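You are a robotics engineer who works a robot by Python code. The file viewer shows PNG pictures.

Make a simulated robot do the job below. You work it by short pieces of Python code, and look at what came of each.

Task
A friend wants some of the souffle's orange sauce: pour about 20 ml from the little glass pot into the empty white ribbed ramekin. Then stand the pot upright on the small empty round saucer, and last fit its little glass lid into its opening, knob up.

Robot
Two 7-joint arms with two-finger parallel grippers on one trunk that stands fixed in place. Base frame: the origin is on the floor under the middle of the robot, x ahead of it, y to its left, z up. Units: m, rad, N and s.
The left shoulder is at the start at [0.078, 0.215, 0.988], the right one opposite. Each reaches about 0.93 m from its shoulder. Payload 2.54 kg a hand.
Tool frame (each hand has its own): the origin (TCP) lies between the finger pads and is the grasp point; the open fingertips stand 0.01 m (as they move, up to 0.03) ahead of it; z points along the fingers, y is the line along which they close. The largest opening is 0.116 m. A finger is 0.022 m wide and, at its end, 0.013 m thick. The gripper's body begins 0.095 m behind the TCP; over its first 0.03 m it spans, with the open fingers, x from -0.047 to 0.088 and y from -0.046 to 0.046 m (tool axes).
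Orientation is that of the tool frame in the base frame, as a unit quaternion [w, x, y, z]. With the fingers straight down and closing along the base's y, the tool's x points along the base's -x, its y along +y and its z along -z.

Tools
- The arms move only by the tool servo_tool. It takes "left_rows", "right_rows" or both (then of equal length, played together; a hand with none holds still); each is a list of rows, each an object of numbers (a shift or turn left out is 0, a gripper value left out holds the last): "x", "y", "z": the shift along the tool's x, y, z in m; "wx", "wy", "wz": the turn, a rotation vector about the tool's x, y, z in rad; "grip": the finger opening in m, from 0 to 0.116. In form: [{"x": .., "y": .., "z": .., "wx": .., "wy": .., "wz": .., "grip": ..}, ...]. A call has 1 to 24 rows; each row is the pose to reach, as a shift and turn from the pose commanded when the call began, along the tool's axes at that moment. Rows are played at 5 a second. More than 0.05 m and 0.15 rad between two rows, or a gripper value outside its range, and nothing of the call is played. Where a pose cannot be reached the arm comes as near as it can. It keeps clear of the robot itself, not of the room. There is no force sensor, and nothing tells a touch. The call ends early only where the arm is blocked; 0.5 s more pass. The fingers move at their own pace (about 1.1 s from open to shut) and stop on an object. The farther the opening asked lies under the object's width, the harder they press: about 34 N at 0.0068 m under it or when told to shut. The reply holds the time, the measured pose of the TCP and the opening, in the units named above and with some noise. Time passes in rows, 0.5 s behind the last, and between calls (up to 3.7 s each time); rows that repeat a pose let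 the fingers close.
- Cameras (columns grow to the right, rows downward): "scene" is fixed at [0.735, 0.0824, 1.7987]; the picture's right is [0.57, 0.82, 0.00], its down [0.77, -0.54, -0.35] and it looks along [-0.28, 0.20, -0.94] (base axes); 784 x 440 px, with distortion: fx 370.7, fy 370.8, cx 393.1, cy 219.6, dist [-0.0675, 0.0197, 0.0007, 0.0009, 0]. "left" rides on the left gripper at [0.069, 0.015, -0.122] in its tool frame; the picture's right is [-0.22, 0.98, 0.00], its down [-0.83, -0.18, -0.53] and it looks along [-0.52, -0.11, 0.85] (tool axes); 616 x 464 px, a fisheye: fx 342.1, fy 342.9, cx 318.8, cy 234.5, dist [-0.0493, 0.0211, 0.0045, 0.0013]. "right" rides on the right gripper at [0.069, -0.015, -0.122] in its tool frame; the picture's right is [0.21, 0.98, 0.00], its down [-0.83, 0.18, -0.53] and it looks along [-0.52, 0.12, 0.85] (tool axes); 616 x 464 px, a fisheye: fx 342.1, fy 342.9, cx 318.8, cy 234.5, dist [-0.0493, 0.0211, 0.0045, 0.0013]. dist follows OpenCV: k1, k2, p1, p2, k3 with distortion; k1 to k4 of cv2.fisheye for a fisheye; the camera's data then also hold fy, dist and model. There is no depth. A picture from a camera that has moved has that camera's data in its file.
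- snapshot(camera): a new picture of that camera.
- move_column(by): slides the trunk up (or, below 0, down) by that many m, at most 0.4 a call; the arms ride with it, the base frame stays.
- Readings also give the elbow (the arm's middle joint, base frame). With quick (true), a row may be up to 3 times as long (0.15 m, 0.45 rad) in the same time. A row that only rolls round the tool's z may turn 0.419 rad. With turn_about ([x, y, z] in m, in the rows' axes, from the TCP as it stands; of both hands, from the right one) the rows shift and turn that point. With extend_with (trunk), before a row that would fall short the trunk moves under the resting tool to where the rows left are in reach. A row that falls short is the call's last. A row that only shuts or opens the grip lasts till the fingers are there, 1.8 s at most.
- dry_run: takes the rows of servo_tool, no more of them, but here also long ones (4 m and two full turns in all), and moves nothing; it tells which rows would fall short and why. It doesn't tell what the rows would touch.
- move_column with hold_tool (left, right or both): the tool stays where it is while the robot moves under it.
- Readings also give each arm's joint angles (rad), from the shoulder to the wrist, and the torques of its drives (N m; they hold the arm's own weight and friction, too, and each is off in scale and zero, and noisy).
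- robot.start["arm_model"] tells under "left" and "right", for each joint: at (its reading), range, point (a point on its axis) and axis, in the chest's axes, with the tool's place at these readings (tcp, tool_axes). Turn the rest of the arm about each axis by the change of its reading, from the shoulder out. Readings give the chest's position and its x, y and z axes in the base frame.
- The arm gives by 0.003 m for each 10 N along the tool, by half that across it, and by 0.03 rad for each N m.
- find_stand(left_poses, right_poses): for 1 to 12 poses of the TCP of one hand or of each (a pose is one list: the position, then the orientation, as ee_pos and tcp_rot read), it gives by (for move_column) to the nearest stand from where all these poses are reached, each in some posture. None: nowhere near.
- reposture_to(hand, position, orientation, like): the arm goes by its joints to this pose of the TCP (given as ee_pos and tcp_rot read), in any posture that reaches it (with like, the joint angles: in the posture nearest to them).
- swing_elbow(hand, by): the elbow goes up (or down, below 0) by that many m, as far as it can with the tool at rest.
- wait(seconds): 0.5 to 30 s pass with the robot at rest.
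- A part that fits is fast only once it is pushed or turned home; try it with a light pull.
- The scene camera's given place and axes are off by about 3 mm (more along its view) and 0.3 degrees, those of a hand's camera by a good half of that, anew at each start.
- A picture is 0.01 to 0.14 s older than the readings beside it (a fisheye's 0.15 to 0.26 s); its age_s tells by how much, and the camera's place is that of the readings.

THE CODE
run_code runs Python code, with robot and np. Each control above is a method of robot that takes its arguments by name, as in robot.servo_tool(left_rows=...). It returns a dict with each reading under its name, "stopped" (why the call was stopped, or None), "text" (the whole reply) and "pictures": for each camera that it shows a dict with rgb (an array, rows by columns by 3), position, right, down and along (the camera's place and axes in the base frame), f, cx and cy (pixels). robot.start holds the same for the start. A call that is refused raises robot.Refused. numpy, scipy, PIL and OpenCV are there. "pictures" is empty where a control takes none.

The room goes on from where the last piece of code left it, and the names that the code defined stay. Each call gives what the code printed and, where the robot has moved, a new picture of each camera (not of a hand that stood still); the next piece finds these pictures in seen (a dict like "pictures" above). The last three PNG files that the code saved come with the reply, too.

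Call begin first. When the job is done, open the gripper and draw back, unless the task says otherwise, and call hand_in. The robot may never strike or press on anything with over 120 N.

Request:
begin()

```text
The code runs in /workdir/runs/start0.
time_s: 0.0
left_ee_pos: [0.2871, 0.3862, 1.0766]
left_tcp_rot: [0.0, -0.001, 1.0, 0.0]
left_gripper_width: 0.1159
left_joint angles: [0.506, 2.18, 0.148, 1.948, 2.388, -1.939, 0.419]
left_joint torques: [3.04, 9.06, 4.62, -5.3, -0.07, -0.01, -0.04]
left_elbow: [-0.0054, 0.498, 1.1751]
right_ee_pos: [0.328, 0.0594, 1.0628]
right_tcp_rot: [0.0, 0.0, 1.0, 0.0]
right_gripper_width: 0.1159
right_joint angles: [2.18, 0.194, -1.26, 1.712, -0.89, 1.847, -1.426]
right_joint torques: [13.09, 3.28, 6.62, -5.49, 0.13, -0.04, 0.15]
right_elbow: [0.3578, -0.2639, 1.1913]
trunk travel left (down, up): [-0.225, 0.064]
chest position: [0.0477, -0.0002, 0.9886]
chest axes: [[1.0, 0.0004, 0.0], [-0.0004, 1.0, 0.0], [0.0, 0.0, 1.0]]
at 0 s; pictures: scene, right, left
```

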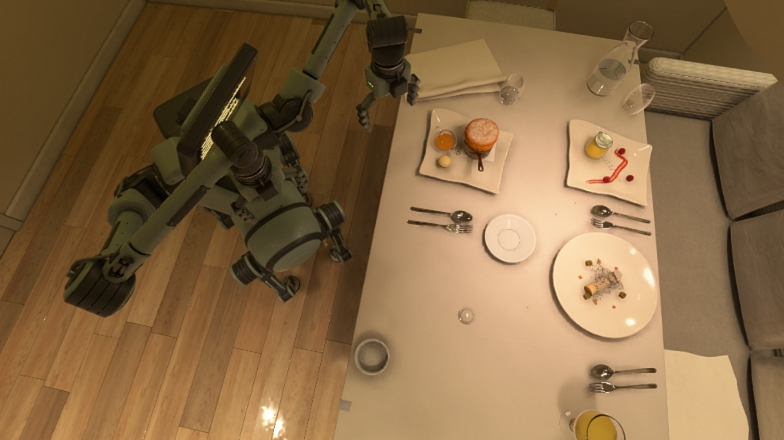

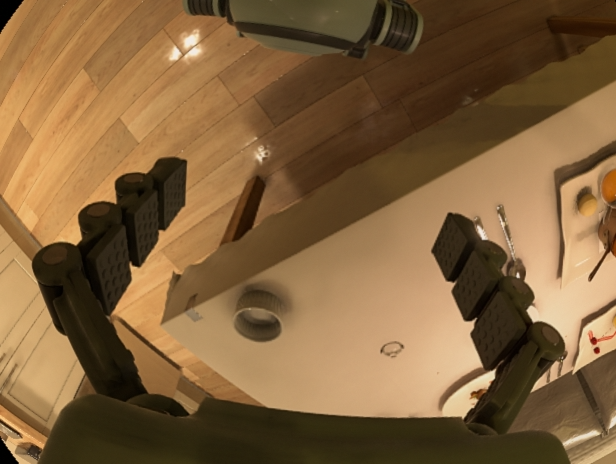

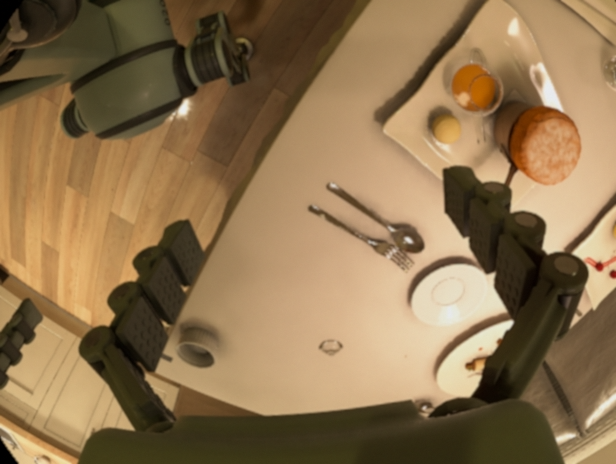

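```python
import numpy as np, cv2
from PIL import Image
s=robot.start
print(s.keys())
print(s['text'][:3000])
for k,v in s['pictures'].items():
    print(k,{a:(b if a!='rgb' else b.shape) for a,b in v.items()})
print(s['arm_model'])
im=s['pictures']['scene']['rgb']
Image.fromarray(im[60:440,330:690]).resize((1080,1140),Image.LANCZOS).save('a.png')
Image.fromarray(s['pictures']['left']['rgb']).resize((1232,928),Image.LANCZOS).save('b.png')
Image.fromarray(s['pictures']['right']['rgb']).resize((1232,928),Image.LANCZOS).save('c.png')
```

```text
dict_keys(['stopped', 'text', 'time_s', 'left_ee_pos', 'left_tcp_rot', 'left_gripper_width', 'left_joint angles', 'left_joint torques', 'left_elbow', 'right_ee_pos', 'right_tcp_rot', 'right_gripper_width', 'right_joint angles', 'right_joint torques', 'right_elbow', 'trunk travel left (down, up)', 'chest position', 'chest axes', 'pictures', 'arm_model'])
time_s: 0.0
left_ee_pos: [0.2871, 0.3862, 1.0766]
left_tcp_rot: [0.0, -0.001, 1.0, 0.0]
left_gripper_width: 0.1159
left_joint angles: [0.506, 2.18, 0.148, 1.948, 2.388, -1.939, 0.419]
left_joint torques: [3.04, 9.06, 4.62, -5.3, -0.07, -0.01, -0.04]
left_elbow: [-0.0054, 0.498, 1.1751]
right_ee_pos: [0.328, 0.0594, 1.0628]
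right_tcp_rot: [0.0, 0.0, 1.0, 0.0]
right_gripper_width: 0.1159
right_joint angles: [2.18, 0.194, -1.26, 1.712, -0.89, 1.847, -1.426]
right_joint torques: [13.09, 3.28, 6.62, -5.49, 0.13, -0.04, 0.15]
right_elbow: [0.3578, -0.2639, 1.1913]
trunk travel left (down, up): [-0.225, 0.064]
chest position: [0.0477, -0.0002, 0.9886]
chest axes: [[1.0, 0.0004, 0.0], [-0.0004, 1.0, 0.0], [0.0, 0.0, 1.0]]
scene {'position': array([0.735 , 0.0824, 1.7987]), 'right': array([0.574 , 0.8188, 0.    ]), 'down': array([ 0.7684, -0.5387, -0.3454]), 'along': array([-0.2828,  0.1983, -0.9385]), 'f': 370.7, 'cx': 393.1, 'cy': 219.6, 'fy': 370.8, 'dist': array([-0.0675,  0.0197,  0.0007,  0.0009,  0.    ]), 'model': 'radial', 'age_s': 0.114, 'rgb': (440, 784, 3)}
right {'position': array([0.2598, 0.0435, 1.1839]), 'right': array([-2.159e-01,  9.764e-01, -5.000e-04]), 'down': array([0.8255, 0.1827, 0.5341]), 'along': array([ 0.5216,  0.1149, -0.8455]), 'f': 342.1, 'cx': 318.8, 'cy': 234.5, 'fy': 342.9, 'dist': array([-0.0493,  0.0211,  0.0045,  0.0013]), 'model': 'fisheye', 'age_s': 0.208, 'rgb': (464, 616, 3)}
left {'position': array([0.2187, 0.4016, 1.1959]), 'right': array([ 2.145e-01,  9.767e-01, -6.000e-04]), 'down': array([ 0.8255, -0.1811,  0.5345]), 'along': array([ 0.522 , -0.1152, -0.8452]), 'f': 342.1, 'cx': 318.8, 'cy': 234.5, 'fy': 342.9, 'dist': array([-0.0493,  0.0211,  0.0045,  0.0013]), 'model': 'fisheye', 'age_s': 0.209, 'rgb': (464, 616, 3)}
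{'left': {'at': [0.50527, 2.17957, 0.14783, 1.94691, 2.38726, -1.93871, 0.41958], 'range': [[-1.15192, 2.96706], [-0.40143, 2.56563], [-2.56563, 2.56563], [0.03491, 2.51327], [-2.86234, 2.86234], [-2.00713, 2.00713], [-3.00197, 3.00197]], 'point': [[0.03, 0.1506, 0.0], [0.03, 0.215, 0.0], [0.0009, 0.3011, 0.0525], [-0.0508, 0.5004, 0.1868], [0.0428, 0.4738, 0.2396], [0.2398, 0.386, 0.3228], [0.2398, 0.386, 0.2678]], 'axis': [[0.0, -1.0, 0.0], [0.875, 0.0, 0.4841], [0.2768, -0.8203, -0.5004], [0.5216, 0.5657, -0.6387], [-0.8523, 0.3797, -0.3597], [-0.4068, -0.9135, -0.0004], [-0.0002, -0.0003, 1.0]], 'slides': [False, False, False, False, False, False, False], 'tcp': [0.2399, 0.3861, 0.0878], 'tool_axes': [[-1.0, -0.0007, -0.0002], [-0.0007, 1.0, 0.0003], [0.0002, 0.0003, -1.0]]}, 'right': {'at': [2.17992, 0.19303, -1.26013, 1.71217, -0.88942, 1.84638, -1.42646], 'range': [[-1.15192, 2.96706], [-0.40143, 2.56563], [-2.56563, 2.56563], [0.03491, 2.51327], [-2.86234, 2.86234], [-2.00713, 2.00713], [-3.00197, 3.00197]], 'point': [[0.03, -0.1506, 0.0], [0.03, -0.215, 0.0], [0.1145, -0.2351, 0.059], [0.3112, -0.2635, 0.2037], [0.312, -0.161, 0.2454], [0.2801, 0.0591, 0.3085], [0.2801, 0.0591, 0.2535]], 'axis': [[0.0, -1.0, 0.0], [0.5722, 0.0, -0.8201], [0.8049, -0.1919, 0.5616], [-0.5929, -0.3, 0.7473], [-0.1382, 0.9522, 0.2726], [-0.9896, -0.1436, 0.0001], [-0.0002, 0.0006, -1.0]], 'slides': [False, False, False, False, False, False, False], 'tcp': [0.2801, 0.0592, 0.0735], 'tool_axes': [[-1.0, 0.0001, 0.0002], [0.0001, 1.0, 0.0006], [-0.0002, 0.0006, -1.0]]}}
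at 0 s; pictures: a.png, b.png, c.png
```

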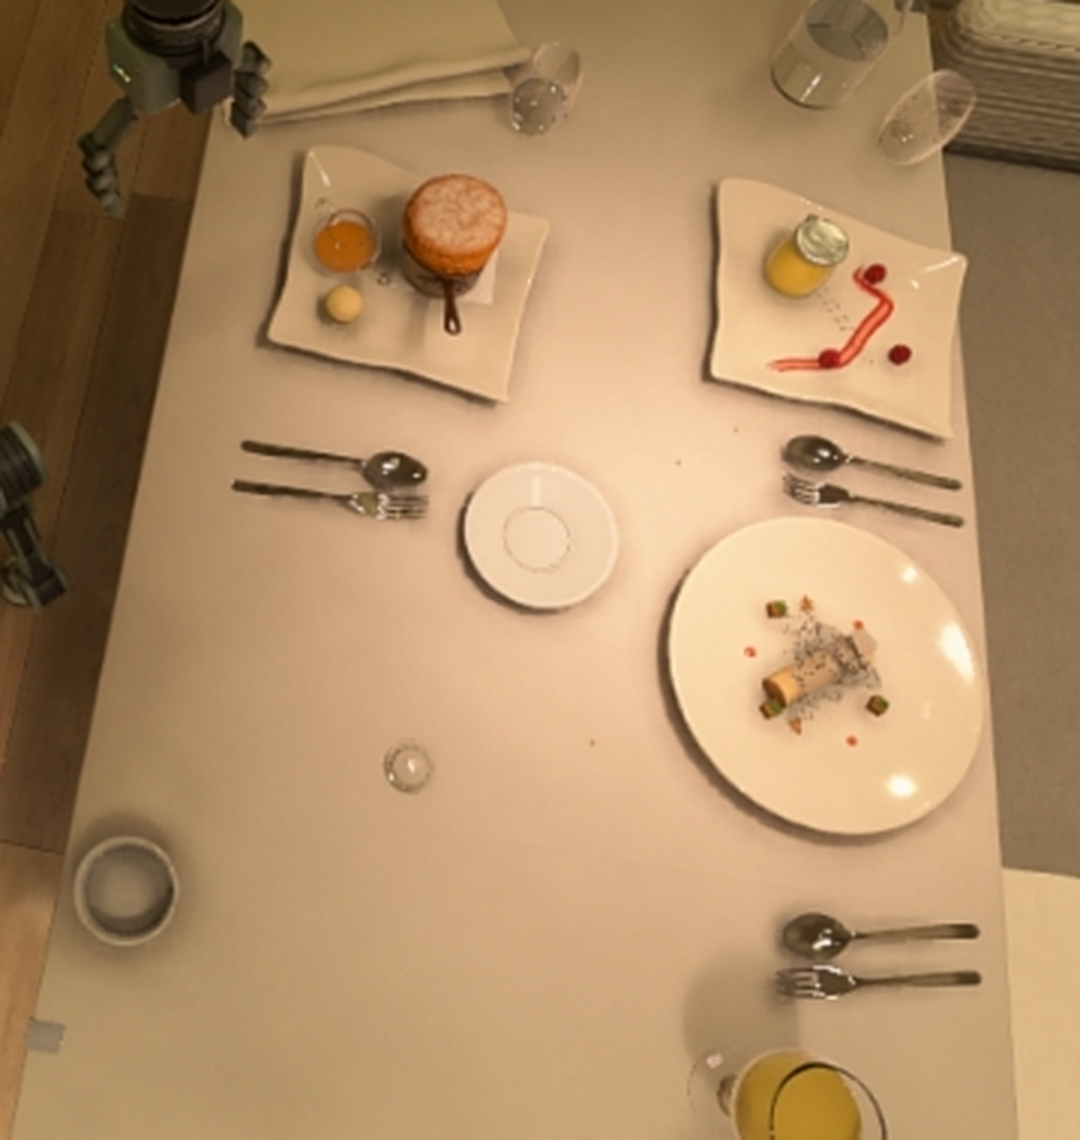

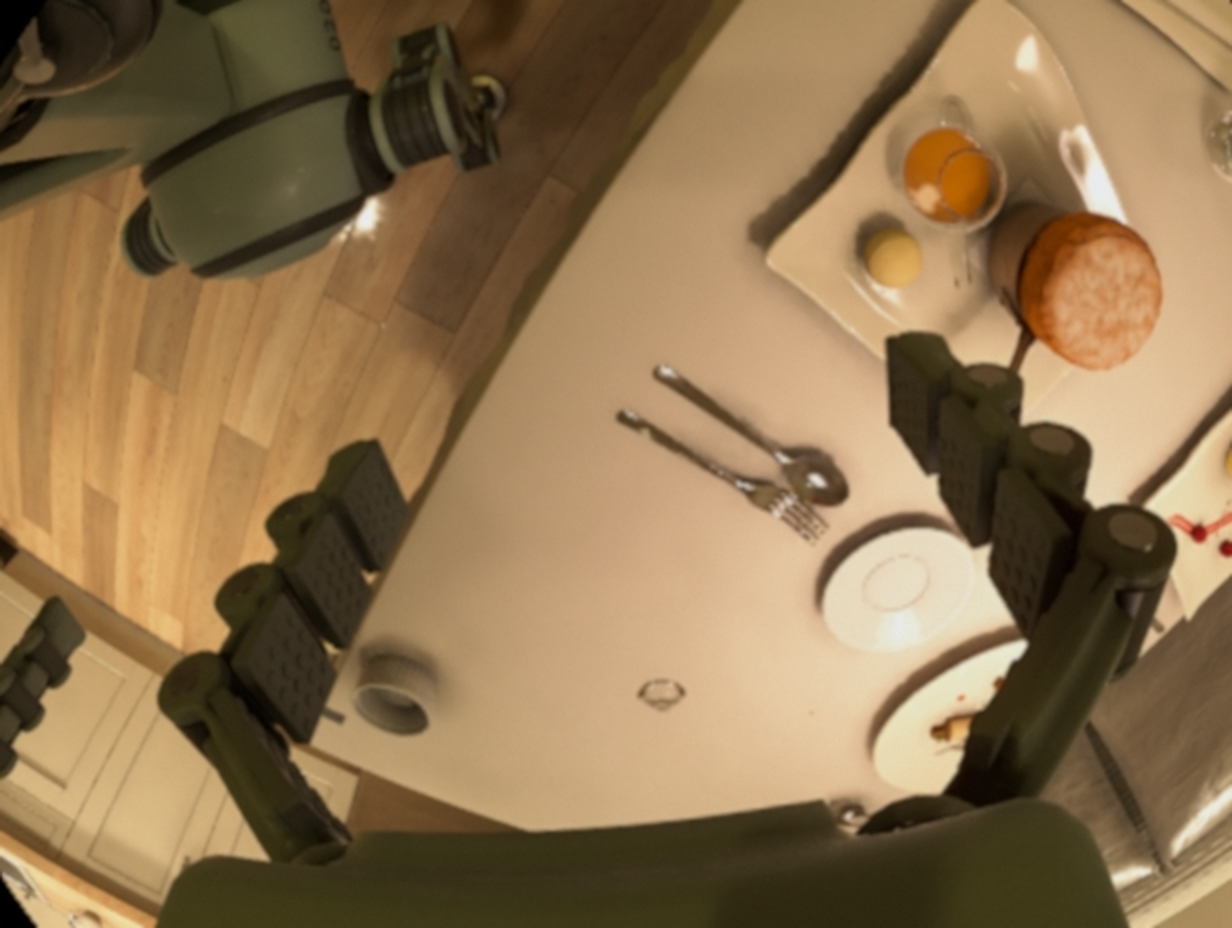

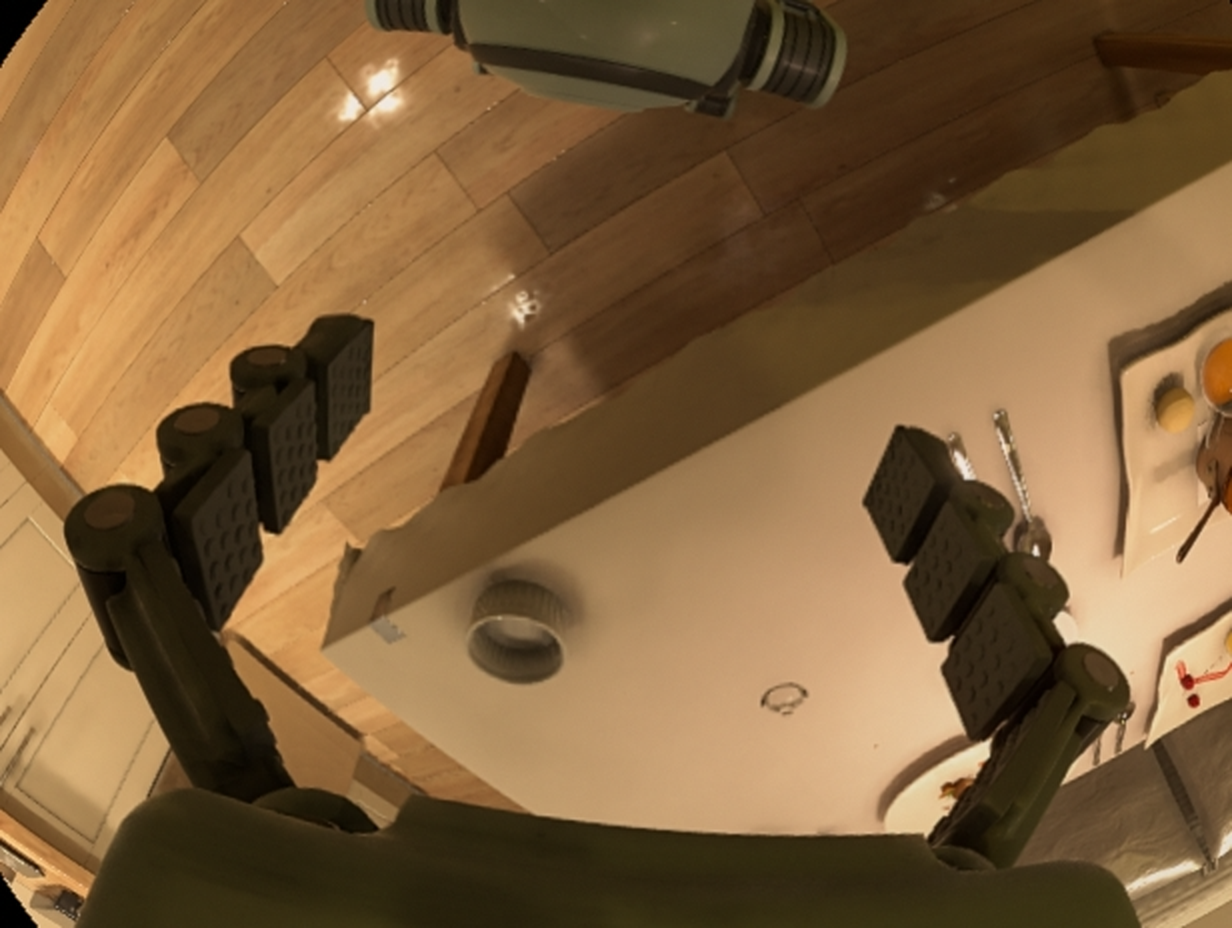

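```python
from scipy.spatial.transform import Rotation as Rot
from scipy.optimize import least_squares
def K(c): return np.array([[c['f'],0,c['cx']],[0,c['fy'],c['cy']],[0,0,1.]])
def Rc(c): return np.stack([c['right'],c['down'],c['along']],1)
def ray(c,uv):
    p=np.array(uv,float).reshape(-1,1,2)
    if c['model']=='fisheye': n=cv2.fisheye.undistortPoints(p,K(c),np.array(c['dist']).reshape(4,1))
    else: n=cv2.undistortPoints(p,K(c),np.array(c['dist']))
    n=n.reshape(-1,2); d=np.c_[n,np.ones(len(n))]@Rc(c).T
    d/=np.linalg.norm(d,axis=1)[:,None]
    return d[0] if np.ndim(uv)==1 else d
def proj(c,P):
    Q=(np.atleast_2d(P)-c['position'])@Rc(c)
    if c['model']=='fisheye':
        r=np.hypot(Q[:,0],Q[:,1]); th=np.arctan2(r,Q[:,2]); k=c['dist']
        td=th*(1+k[0]*th**2+k[1]*th**4+k[2]*th**6+k[3]*th**8)
        uv=np.c_[c['f']*td*Q[:,0]/np.maximum(r,1e-9)+c['cx'],c['fy']*td*Q[:,1]/np.maximum(r,1e-9)+c['cy']]
    else:
        uv=cv2.projectPoints(Q.reshape(-1,1,3),np.zeros(3),np.zeros(3),K(c),np.array(c['dist']))[0].reshape(-1,2)
    return uv[0] if np.ndim(P)==1 else uv
def onz(c,uv,z):
    d=ray(c,uv); t=(z-c['position'][2])/d[...,2]
    return c['position']+d*np.expand_dims(t,-1)
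def tri(obs):
    A=np.zeros((3,3));b=np.zeros(3)
    for c,uv in obs:
        d=ray(c,uv);M=np.eye(3)-np.outer(d,d);A+=M;b+=M@c['position']
    P=np.linalg.solve(A,b)
    return P,[np.round(proj(c,P)-uv,1) for c,uv in obs]
P0=s['pictures']; S0,L0,R0=P0['scene'],P0['left'],P0['right']
def sc(x,y): return (330+x/3-0.33,60+y/3-0.33)
def h(x,y): return (x/2-.25,y/2-.25)
np.set_printoptions(precision=4,suppress=True)
print('lid',tri([(S0,sc(408,767)),(L0,h(661,693)),(R0,h(784,697))]))
print('ramekin rim',tri([(S0,sc(126,890)),(L0,h(391,708)),(R0,h(516,648))]))
print('saucer',tri([(S0,sc(537,538)),(L0,h(896,582))]))
print('spoon end',tri([(S0,sc(244,446)),(L0,h(657,370)),(R0,h(998,410))]))
print('fork end',tri([(S0,sc(235,486)),(L0,h(619,414)),(R0,h(953,434))]))
print('ball',tri([(S0,sc(343,303)),(L0,h(892,258)),(R0,h(1175,409))]))
print('souffle top',tri([(S0,sc(456,212)),(L0,h(1103,305))]))
print('sauce',tri([(S0,sc(343,246)),(L0,h(947,175))]))
print('plate corner',tri([(S0,sc(268,340)),(L0,h(768,260)),(R0,h(1122,372))]))
```

```text
lid (array([0.7645, 0.3067, 0.7497]), [array([-0.1, -0.3]), array([0.6, 0.2]), array([-0.7, -0.1])])
ramekin rim (array([0.7047, 0.0336, 0.7859]), [array([-0.7, -0.1]), array([1. , 0.6]), array([-0.1, -0.4])])
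saucer (array([0.6665, 0.5492, 0.7497]), [array([-0.3,  0.2]), array([0.5, 0.1])])
spoon end (array([0.4165, 0.3724, 0.7438]), [array([-0.1, -0.7]), array([ 0.4, -1.1]), array([-1.5,  1.4])])
fork end (array([0.4461, 0.3387, 0.7452]), [array([-0.4, -0.8]), array([ 1.2, -0.5]), array([-2.,  1.])])
ball (array([0.3538, 0.5446, 0.7714]), [array([-0.2, -0.5]), array([ 0.3, -0.9]), array([-1.2,  1. ])])
souffle top (array([0.3713, 0.66  , 0.8595]), [array([-0.1,  0.1]), array([ 0.2, -0. ])])
sauce (array([0.3012, 0.5877, 0.773 ]), [array([ 0.4, -0.3]), array([-1.2, -0.1])])
plate corner (array([0.3427, 0.4579, 0.77  ]), [array([ 0.6, -1.1]), array([-1.3, -0.8]), array([-1.8,  0.9])])
at 0 s; pictures: none, as the robot has not moved
```

```python
def q2R(q): return Rot.from_quat([q[1],q[2],q[3],q[0]])
def R2q(R):
    q=R.as_quat(); return [float(q[3]),float(q[0]),float(q[1]),float(q[2])]
last=dict(s)
cmd={hd:(np.array(s[hd+'_ee_pos']),q2R(s[hd+'_tcp_rot'])) for hd in('left','right')}
def meas(hd,r=None):
    r=r or last
    return np.array(r[hd+'_ee_pos']),q2R(r[hd+'_tcp_rot'])
def mkrow(p0,R0,p,R,grip=None):
    d=R0.inv().apply(p-p0); w=(R0.inv()*R).as_rotvec()
    r=dict(x=float(d[0]),y=float(d[1]),z=float(d[2]),wx=float(w[0]),wy=float(w[1]),wz=float(w[2]))
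    if grip is not None: r['grip']=float(grip)
    return r
def interp(p0,R0,p1,R1,step=0.03,ang=0.1,n=None):
    w=(R0.inv()*R1).as_rotvec()
    n=n or max(1,int(np.ceil(max(np.linalg.norm(p1-p0)/step,np.linalg.norm(w)/ang))))
    return [(p0+(p1-p0)*i/n,R0*Rot.from_rotvec(w*i/n)) for i in range(1,n+1)]
def report(hd):
    p,R=meas(hd); pc,Rcm=cmd[hd]
    print(hd,'t',last['time_s'],'p',p,'err mm',np.round((p-pc)*1000,1),'rot err',np.round((R*Rcm.inv()).as_rotvec(),3),'grip',last[hd+'_gripper_width'],'q',last[hd+'_joint angles'],'elbow',last[hd+'_elbow'],'chest z',last['chest position'][2])
def play(hd,poses,grip=None,quiet=False,**kw):
    global last
    for i in range(0,len(poses),24):
        ch=poses[i:i+24]; p0,R0_=cmd[hd]
        rows=[mkrow(p0,R0_,p,R,grip) for p,R in ch]
        r=robot.servo_tool(**{hd+'_rows':rows},**kw); last=r
        if r['stopped']:
            print('STOPPED',r['stopped']); print(r['text']); cmd[hd]=meas(hd); return False
        cmd[hd]=ch[-1]
    if not quiet: report(hd)
    return True
def go(hd,p,R=None,step=0.03,ang=0.1,grip=None,n=None,**kw):
    p0,R0_=cmd[hd]
    return play(hd,interp(p0,R0_,np.array(p,float),R if R is not None else R0_,step,ang,n),grip,**kw)
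def dry(hd,poses):
    p0,R0_=cmd[hd]
    r=robot.dry_run(**{hd+'_rows':[mkrow(p0,R0_,np.array(p,float),R) for p,R in poses]}); print(r['text']); return r
def grip(hd,w,n=1):
    return play(hd,[cmd[hd]]*n,grip=w)
def tool(z,x=None,y=None):
    z=np.array(z,float);z/=np.linalg.norm(z)
    if x is not None:
        x=np.array(x,float);x-=z*(x@z);x/=np.linalg.norm(x);y=np.cross(z,x)
    else:
        y=np.array(y,float);y-=z*(y@z);y/=np.linalg.norm(y);x=np.cross(y,z)
    return Rot.from_matrix(np.stack([x,y,z],1))
def crop(c,ctr,half,scale,name=None,pts=None,gamma=1.0):
    uv=proj(c,np.array(ctr)) if len(ctr)==3 else ctr
    x0=int(round(uv[0]))-half;y0=int(round(uv[1]))-half
    im=Image.fromarray(c['rgb']).crop((x0,y0,x0+2*half,y0+2*half)).resize((2*half*scale,)*2,Image.BICUBIC)
    a=np.array(im)
    if gamma!=1: a=(255*(a/255.)**gamma).astype(np.uint8)
    if pts is not None:
        for P,col in pts:
            for u in np.atleast_2d(proj(c,np.atleast_2d(P))):
                cv2.circle(a,(int((u[0]-x0+.5)*scale),int((u[1]-y0+.5)*scale)),1,col,-1)
    if name: Image.fromarray(a).save(name)
    print('crop origin',x0,y0,'scale',scale)
    return a
def uncrop(x0,y0,scale): return lambda x,y:(x0+x/scale-.5,y0+y/scale-.5)
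def snap(cam):
    return robot.snapshot(camera=cam)['pictures'][cam]
DOWN=tool([0,0,-1],x=[-1,0,0])
print('glass',onz(S0,sc(537,105),0.742),onz(S0,sc(812,75),0.742),onz(S0,sc(910,135),0.742))
print('table edge',onz(S0,sc(222,110),0.742),onz(S0,sc(15,1140),0.742))
dry('left',[([0.25,0.57,0.96],DOWN)])
go('left',[0.25,0.57,0.96],DOWN)
L1=snap('left')
crop(L1,[0.3012,0.5877,0.773],110,5,'a.png');
```

```text
glass [0.2661 0.908  0.742 ] [0.4204 1.2184 0.742 ] [0.5488 1.2524 0.742 ]
table edge [0.0622 0.5991 0.742 ] [ 0.8187 -0.158   0.742 ]
every row is in reach
left t 2.1 p [0.2509 0.5707 0.9601] err mm [0.9 0.7 0.1] rot err [-0.004  0.     0.   ] grip 0.1159 q [0.895, 2.244, -0.703, 1.855, 2.051, -1.73, -0.169] elbow [-0.0753, 0.4953, 1.1326] chest z 0.9901
crop origin 239 55 scale 5
at 2 s; pictures: scene, left, a.png
```

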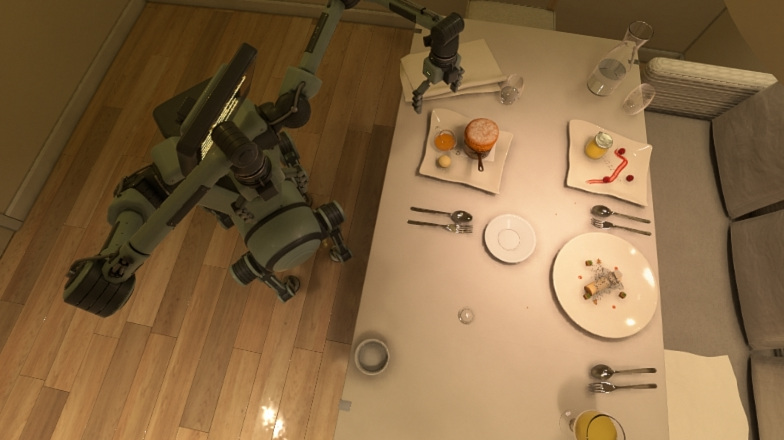

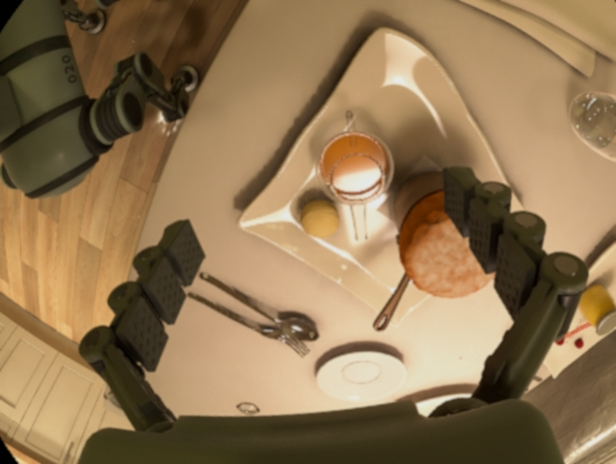

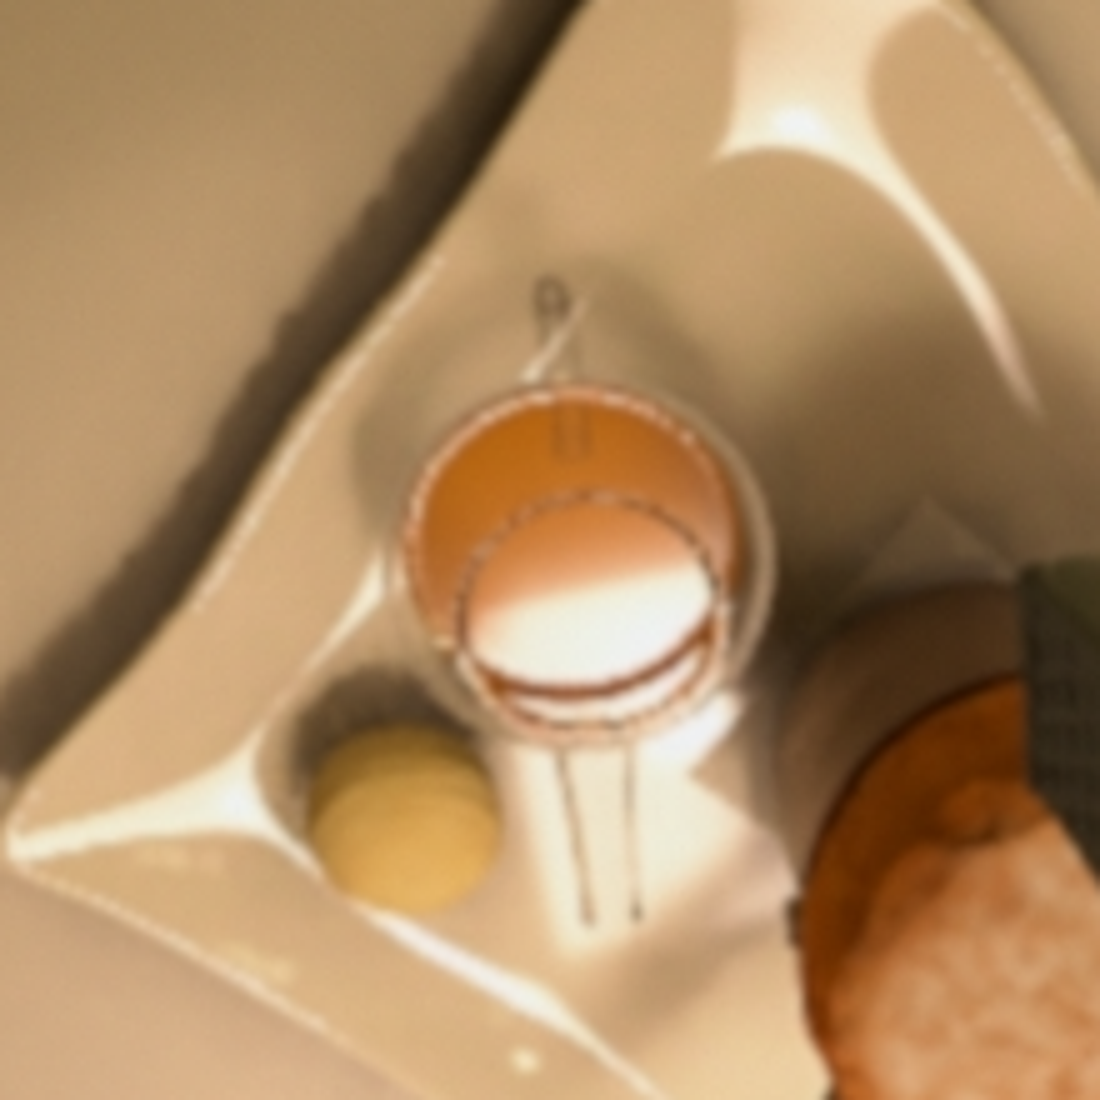

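```python
camT={}
for hd in('left','right'):
    p,R=meas(hd,s); c=P0[hd]
    camT[hd]=(R.inv().apply(c['position']-p),R.inv()*Rot.from_matrix(Rc(c)))
    print(hd,camT[hd][0],camT[hd][1].as_matrix().T)
def look(hd,C,T,down=(0,0,-1)):
    C=np.array(C,float);a=np.array(T,float)-C;a/=np.linalg.norm(a)
    d=np.array(down,float);d-=a*(d@a);d/=np.linalg.norm(d);r=np.cross(d,a)
    Rcam=Rot.from_matrix(np.stack([r,d,a],1))
    R=Rcam*camT[hd][1].inv()
    return C-R.apply(camT[hd][0]),R
POT=np.array([0.3012,0.5877,0.773])
# tilt the tool back (fingers toward +x), camera on top
for nm,(p,R) in {'a':([0.22,0.585,0.90],tool([0.5,0,-0.87],x=[-1,0,0])),
  'b':([0.30,0.47,0.86],tool([0,0.6,-0.8],x=[0,1,0])),
  'c':([0.30,0.47,0.84],tool([0,1,-0.3],x=[0,0,1])),
  'd':([0.22,0.585,0.88],tool([0.7,0,-0.7],x=[1,0,0])),
  }.items():
    print(nm,np.array(p)+R.apply(camT['left'][0]), (R*camT['left'][1]).as_matrix()[:,2])
    dry('left',[(p,R)])
```

```text
left [ 0.0684  0.0155 -0.1193] [[-0.2165  0.9763  0.0006]
 [-0.8252 -0.1827 -0.5345]
 [-0.5217 -0.1162  0.8452]]
right [ 0.0682 -0.0159 -0.1211] [[ 0.2159  0.9764  0.0005]
 [-0.8255  0.1827 -0.5341]
 [-0.5216  0.1149  0.8454]]
a [0.1013 0.6005 0.9694] [ 0.8735 -0.1162 -0.4728]
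every row is in reach
b [0.3155 0.4531 0.9965] [-0.1162  0.0897 -0.9892]
every row is in reach
c [0.3155 0.3754 0.9398] [-0.1162  0.6596 -0.7426]
left hand would fall short: row 1 (row 1: joint 4 at its end (1 is at the shoulder); short by 0.016 m and 0.209 rad; the last pose is in reach with the trunk moved by 0.05 m; with extend_with the robot looks for a place from which the rows are in reach)
d [0.184  0.5695 1.0127] [ 0.2287  0.1162 -0.9665]
every row is in reach
at 2 s; pictures: scene
```

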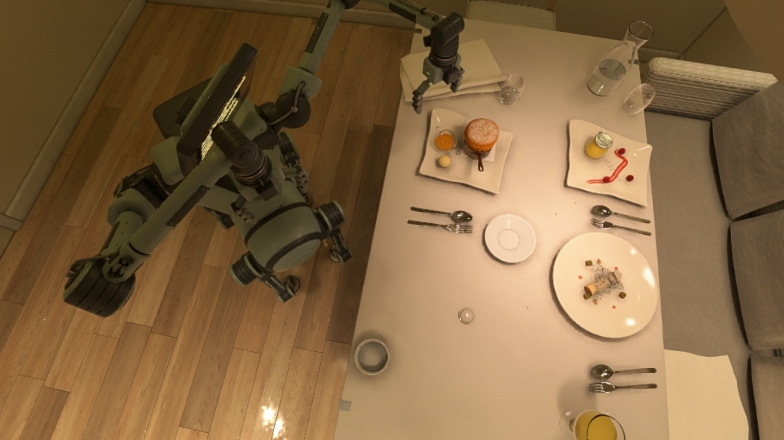

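```python
print(meas('left')[1].inv().apply(L1['position']-meas('left')[0]))
go('left',[0.265,0.585,0.885],DOWN)
L2=snap('left'); crop(L2,POT,110,5,'a.png')
Rb=tool([0.5,0,-0.87],x=[-1,0,0])
go('left',[0.26,0.58,0.85],Rb)
L3=snap('left'); crop(L3,POT,110,5,'b.png');
```

```text
[ 0.0686  0.0142 -0.1198]
left t 3.2 p [0.2663 0.5833 0.884 ] err mm [ 1.3 -1.7 -1. ] rot err [0. 0. 0.] grip 0.1159 q [0.918, 2.19, -0.899, 1.897, 1.95, -1.56, -0.169] elbow [-0.0643, 0.5106, 1.115] chest z 0.9902
crop origin 224 76 scale 5
left t 4.9 p [0.2604 0.5786 0.8494] err mm [ 0.4 -1.4 -0.6] rot err [-0.002 -0.002  0.001] grip 0.1159 q [1.337, 2.454, -1.33, 2.107, 1.958, -1.063, -0.375] elbow [-0.1706, 0.4509, 1.0545] chest z 0.9901
crop origin 221 39 scale 5
at 5 s; pictures: scene, left, a.png, b.png
```

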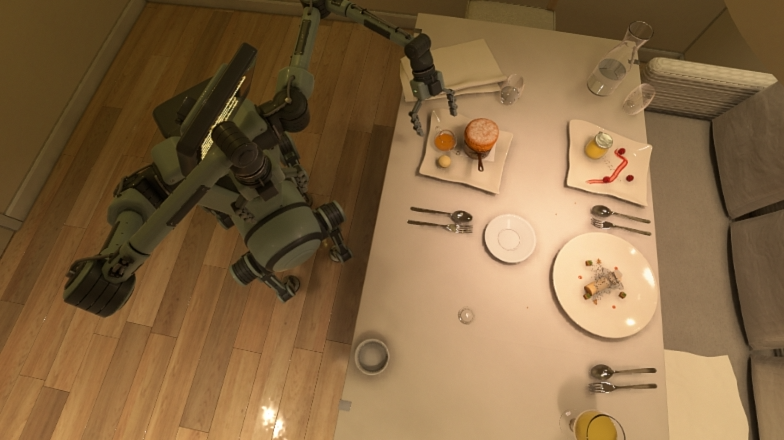

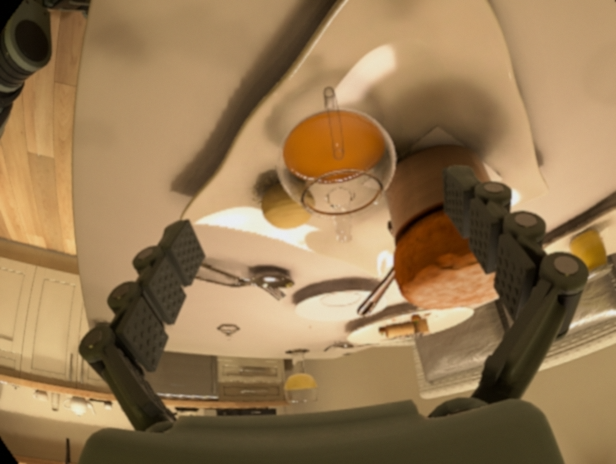

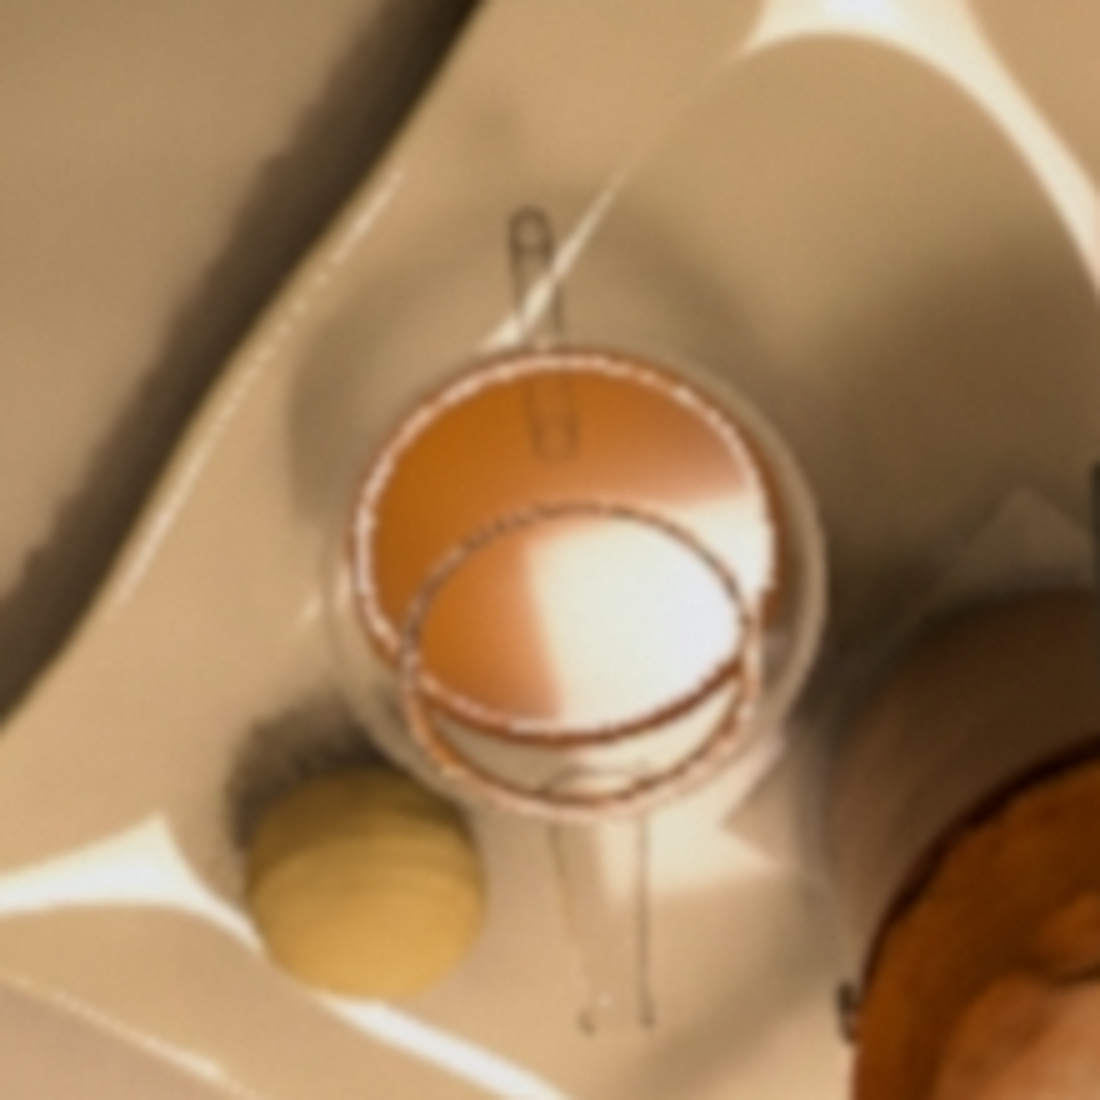

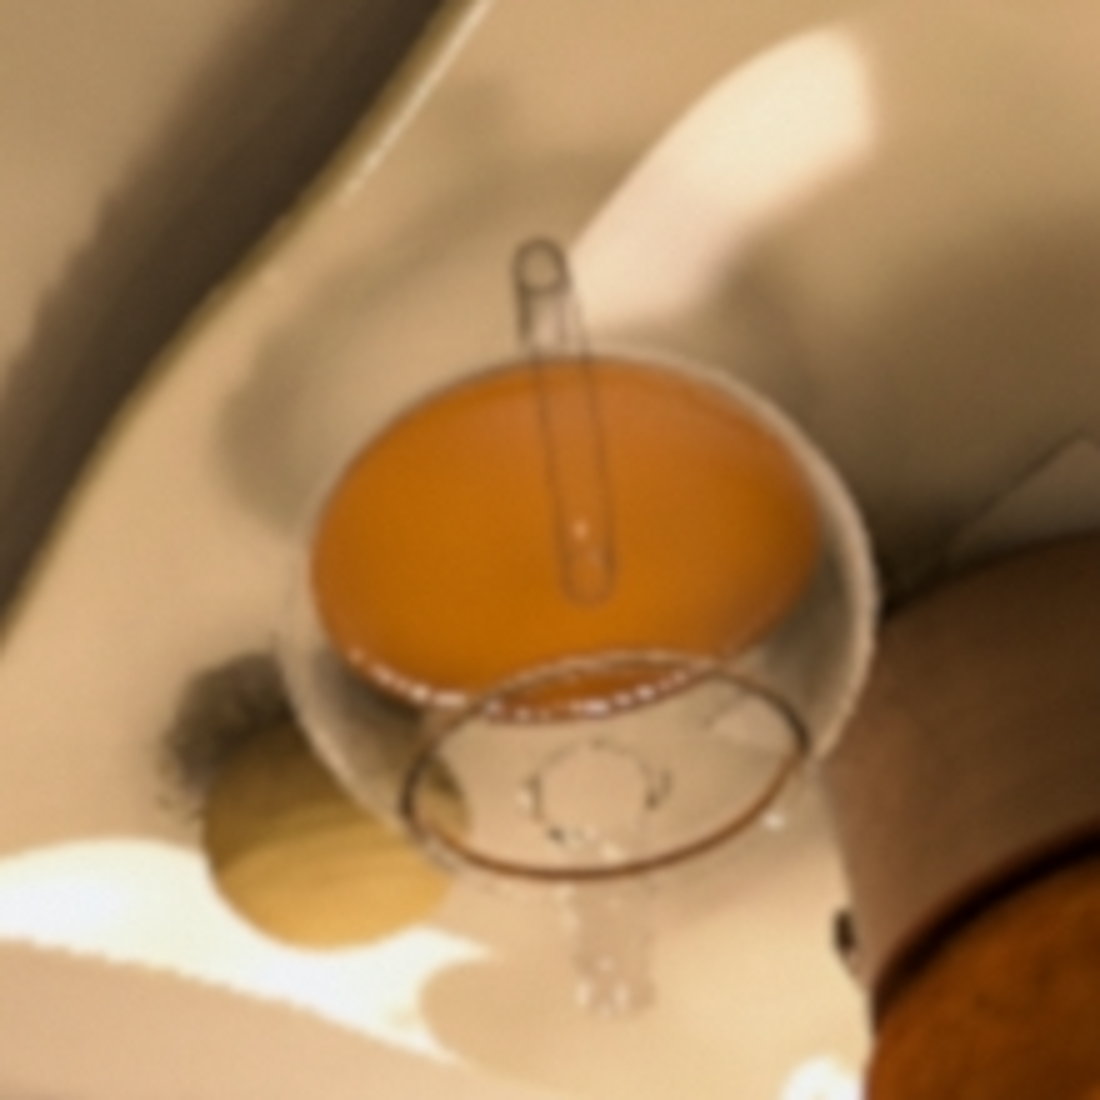

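```python
def circ(c0,r,n=200,Rm=None):
    t=np.linspace(0,2*np.pi,n,endpoint=False)
    q=np.c_[r*np.cos(t),r*np.sin(t),0*t]
    if Rm is not None:q=Rm.apply(q)
    return np.array(c0)+q
def fitcirc(obs,x0,fixz=None):
    def res(x):
        out=[]
        z=x[2] if fixz is None else fixz
        for c,pts in obs:
            P=onz(c,np.array(pts,float),z)
            rr=np.hypot(P[:,0]-x[0],P[:,1]-x[1])
            Q=np.c_[x[0]+(P[:,0]-x[0])*x[3]/rr,x[1]+(P[:,1]-x[1])*x[3]/rr,np.full(len(P),z)]
            # perpendicular pixel distance
            T=np.c_[-(Q[:,1]-x[1]),Q[:,0]-x[0],0*rr]*1e-3
            u=proj(c,Q);tg=proj(c,Q+T)-u;tg/=np.linalg.norm(tg,axis=1)[:,None]
            e=np.array(pts)-u
            out+=list(e[:,0]*tg[:,1]-e[:,1]*tg[:,0])
        return np.array(out)
    f=least_squares(res,x0,x_scale=0.001)
    return f.x,np.sqrt(np.mean(f.fun**2))
u1=uncrop(239,55,5);u2=uncrop(224,76,5);u3=uncrop(221,39,5)
rimobs=[(L1,[u1(*p) for p in [(590,494),(500,530),(462,620),(500,705),(590,730),(680,695),(719,610),(680,525)]]),
 (L2,[u2(*p) for p in [(570,508),(460,553),(408,660),(460,765),(580,802),(700,755),(753,650),(690,545)]]),
 (L3,[u3(*p) for p in [(640,657),(500,695),(407,805),(470,860),(570,877),(720,840),(805,745),(740,675)]])]
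print('rim',fitcirc(rimobs,[0.3,0.588,0.8,0.02]))
liqobs=[(L1,[u1(*p) for p in [(570,385),(450,440),(405,550),(560,698),(670,670),(738,550),(690,430)]]),
 (L2,[u2(*p) for p in [(560,347),(420,410),(352,545),(420,690),(560,746),(700,710),(783,560),(720,410)]]),
 (L3,[u3(*p) for p in [(570,720),(400,693),(311,575),(700,683),(820,530)]])]
print('liq',fitcirc(liqobs,[0.3,0.588,0.77,0.03]))
print('spout tip',tri([(L1,u1(612,918)),(L2,u2(618,1022)),(L3,u3(612,1000))]))
print('handle',tri([(L1,u1(550,298)),(L2,u2(531,230)),(L3,u3(541,265))]))
print('handle top',tri([(L1,u1(573,445)),(L2,u2(555,440)),(L3,u3(588,580))]))
Rs=tool([0,0.65,-0.76],x=[0,-1,0])
dry('left',[([0.27,0.56,0.92],DOWN),([0.31,0.53,0.92],tool([0,0,-1],x=[0,-1,0])),([0.31,0.53,0.83],Rs)]);
```

```text
rim (array([0.3004, 0.5902, 0.8093, 0.0221]), np.float64(1.1041562133566594))
liq (array([0.3004, 0.5902, 0.7766, 0.032 ]), np.float64(0.9303101916263404))
spout tip (array([0.3651, 0.5842, 0.8041]), [array([-1.3,  0.4]), array([-0.3, -0.5]), array([ 2. , -0.1])])
handle (array([0.2505, 0.5949, 0.7786]), [array([-1.2,  0.5]), array([ 0.3, -0.6]), array([ 1.8, -0.1])])
handle top (array([0.2707, 0.593 , 0.8053]), [array([-1.2,  1. ]), array([ 0.3, -1.4]), array([1.8, 0. ])])
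every row is in reach
at 5 s; pictures: scene
```

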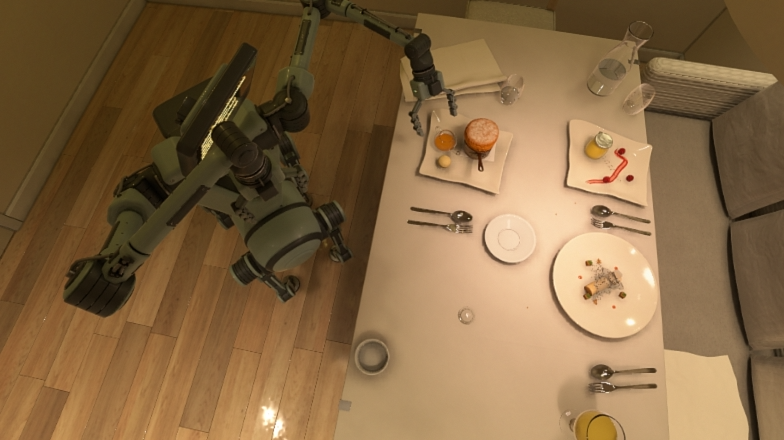

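```python
go('left',[0.27,0.55,0.92],DOWN)
go('left',[0.31,0.50,0.92],tool([0,0,-1],x=[0,-1,0]),ang=0.14)
go('left',[0.31,0.51,0.815],Rs)
robot.wait(seconds=0.5)
L4=snap('left'); crop(L4,[0.305,0.59,0.785],130,4,'a.png');
```

```text
left t 6.6 p [0.2691 0.5506 0.9201] err mm [-0.9  0.6  0.1] rot err [ 0.     0.004 -0.002] grip 0.1159 q [0.866, 2.217, -0.75, 1.948, 2.025, -1.62, -0.091] elbow [-0.0689, 0.504, 1.1312] chest z 0.9901
left t 9.5 p [0.3109 0.5    0.9193] err mm [ 0.9  0.  -0.7] rot err [0.003 0.003 0.003] grip 0.1159 q [0.532, 2.33, -0.557, 2.009, 2.197, -1.412, 1.552] elbow [-0.0279, 0.4783, 1.1988] chest z 0.9878
left t 11.4 p [0.3115 0.5091 0.8137] err mm [ 1.5 -0.9 -1.3] rot err [-0.001 -0.007 -0.001] grip 0.1159 q [0.099, 2.222, -0.412, 2.447, 1.269, -1.4, 2.426] elbow [0.0741, 0.5009, 1.1941] chest z 0.9895
crop origin 214 90 scale 4
at 12 s; pictures: scene, left, a.png
```

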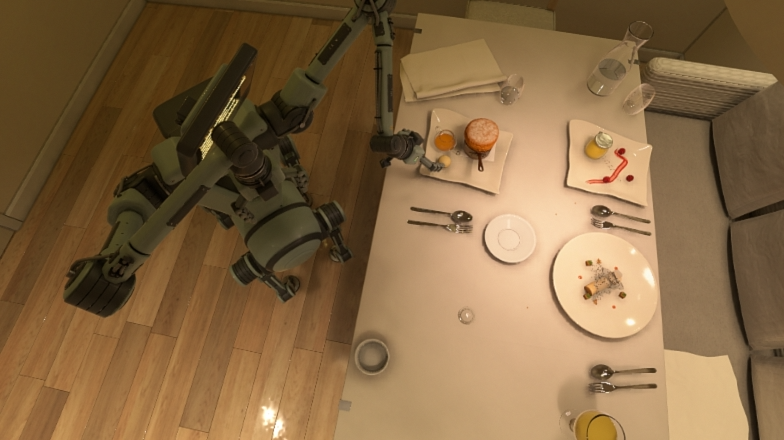

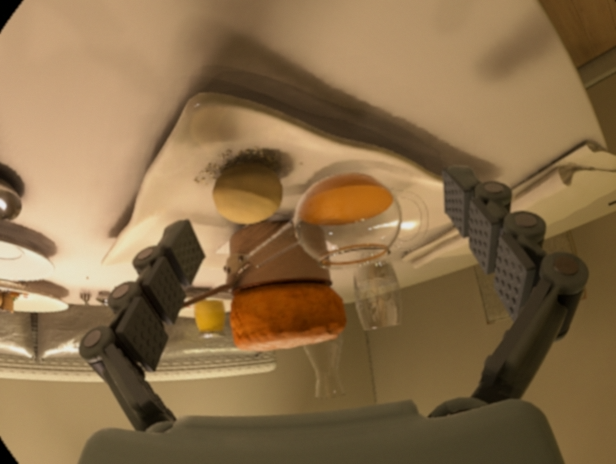

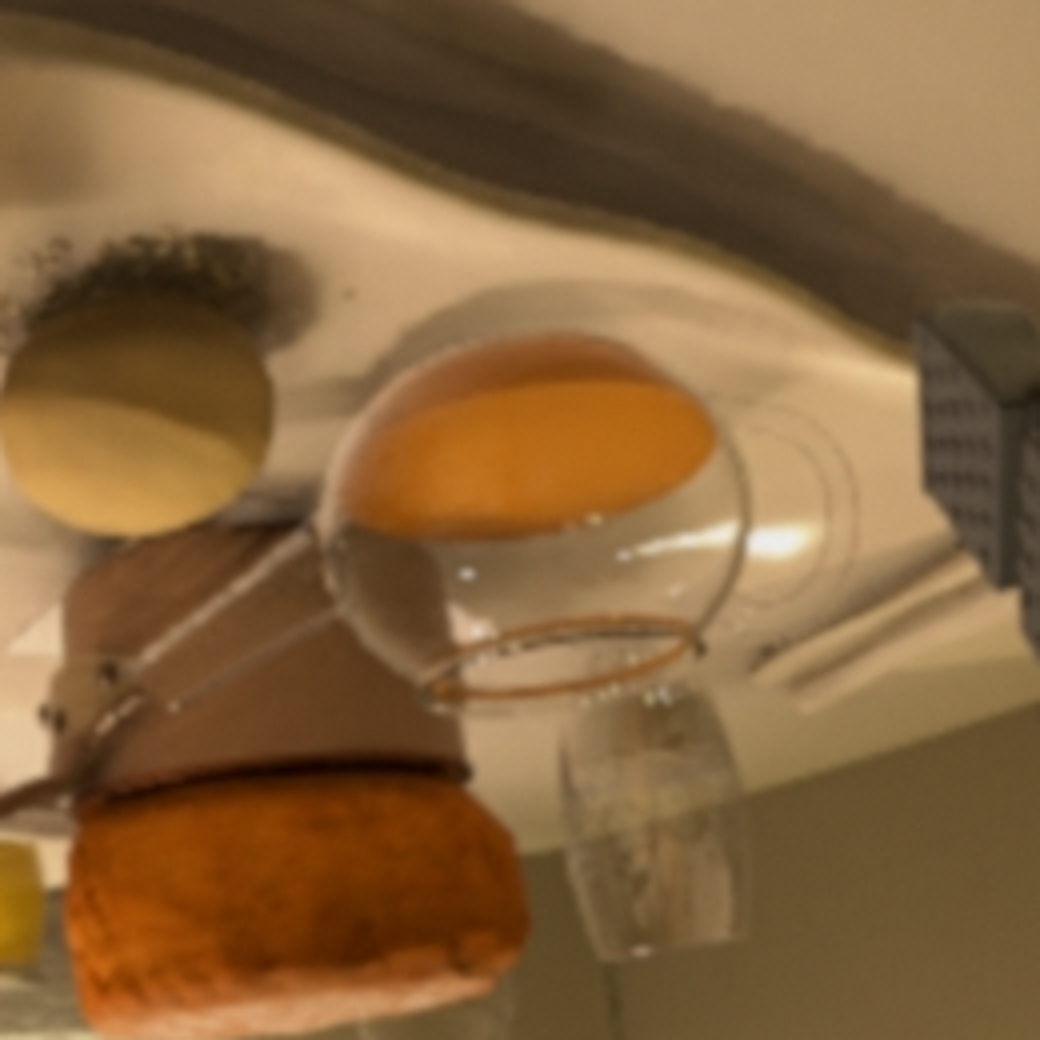

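```python
def rect(c,O,ex,ey,xr,yr,ppm=8,name=None,grid=10,enh=1.0,img=None):
    # plane O + a*ex + b*ey ; a in xr, b in yr (mm); b up
    ex=np.array(ex,float);ey=np.array(ey,float)
    a=np.arange(xr[0],xr[1],1/ppm);b=np.arange(yr[1],yr[0],-1/ppm)
    A,B=np.meshgrid(a,b)
    P=np.array(O)+(A.reshape(-1,1)*ex+B.reshape(-1,1)*ey)/1000
    uv=proj(c,P).astype(np.float32)
    im=cv2.remap(c['rgb'] if img is None else img,uv[:,0].reshape(A.shape),uv[:,1].reshape(A.shape),cv2.INTER_CUBIC)
    if enh!=1:
        f=im.astype(np.float32);bl=cv2.GaussianBlur(f,(0,0),ppm*3);im=np.clip(bl+(f-bl)*enh,0,255).astype(np.uint8)
    im=np.ascontiguousarray(im)
    if grid:
        for x in range(int(np.ceil(xr[0]/grid))*grid,int(xr[1]),grid):
            for y in range(int(np.ceil(yr[0]/grid))*grid,int(yr[1])+1,grid):
                px=int((x-xr[0])*ppm);py=int((yr[1]-y)*ppm)
                cv2.drawMarker(im,(px,py),(0,0,255) if (x and y) else (0,255,0),cv2.MARKER_CROSS,7,1)
            cv2.putText(im,str(x),(int((x-xr[0])*ppm)-8,12),cv2.FONT_HERSHEY_SIMPLEX,0.4,(0,0,255),1)
        for y in range(int(np.ceil(yr[0]/grid))*grid,int(yr[1]),grid):
            cv2.putText(im,str(y),(2,int((yr[1]-y)*ppm)+4),cv2.FONT_HERSHEY_SIMPLEX,0.4,(0,0,255),1)
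    if name: Image.fromarray(im).save(name)
    return im
hdg=np.arctan2(0.5842-0.5949,0.3651-0.2505);print(np.degrees(hdg))
fw=np.array([np.cos(hdg),np.sin(hdg),0])
rect(L4,[0.3004,0.5902,0.750],fw,[0,0,1],(-65,85),(-10,80),8,'a.png',enh=2)
print(L4['position'])
u4=uncrop(214,90,4)
rimobs.append((L4,[u4(*p) for p in [(430,688),(500,640),(600,620),(660,620),(696,632),(650,670),(560,693),(480,699)]]))
liqobs.append((L4,[u4(*p) for p in [(716,433),(690,480),(600,520),(500,540),(400,537),(345,510),(600,378),(520,383)]]))
print('rim',fitcirc(rimobs,[0.3,0.588,0.8,0.02]))
print('liq',fitcirc(liqobs,[0.3,0.588,0.77,0.03]))
```

```text
-5.334141457450141
[0.2968 0.378  0.8608]
rim (array([0.3006, 0.5903, 0.8095, 0.022 ]), np.float64(1.1688582481514596))
liq (array([0.3012, 0.5903, 0.7759, 0.0322]), np.float64(1.0712705667378466))
at 12 s; pictures: a.png
```

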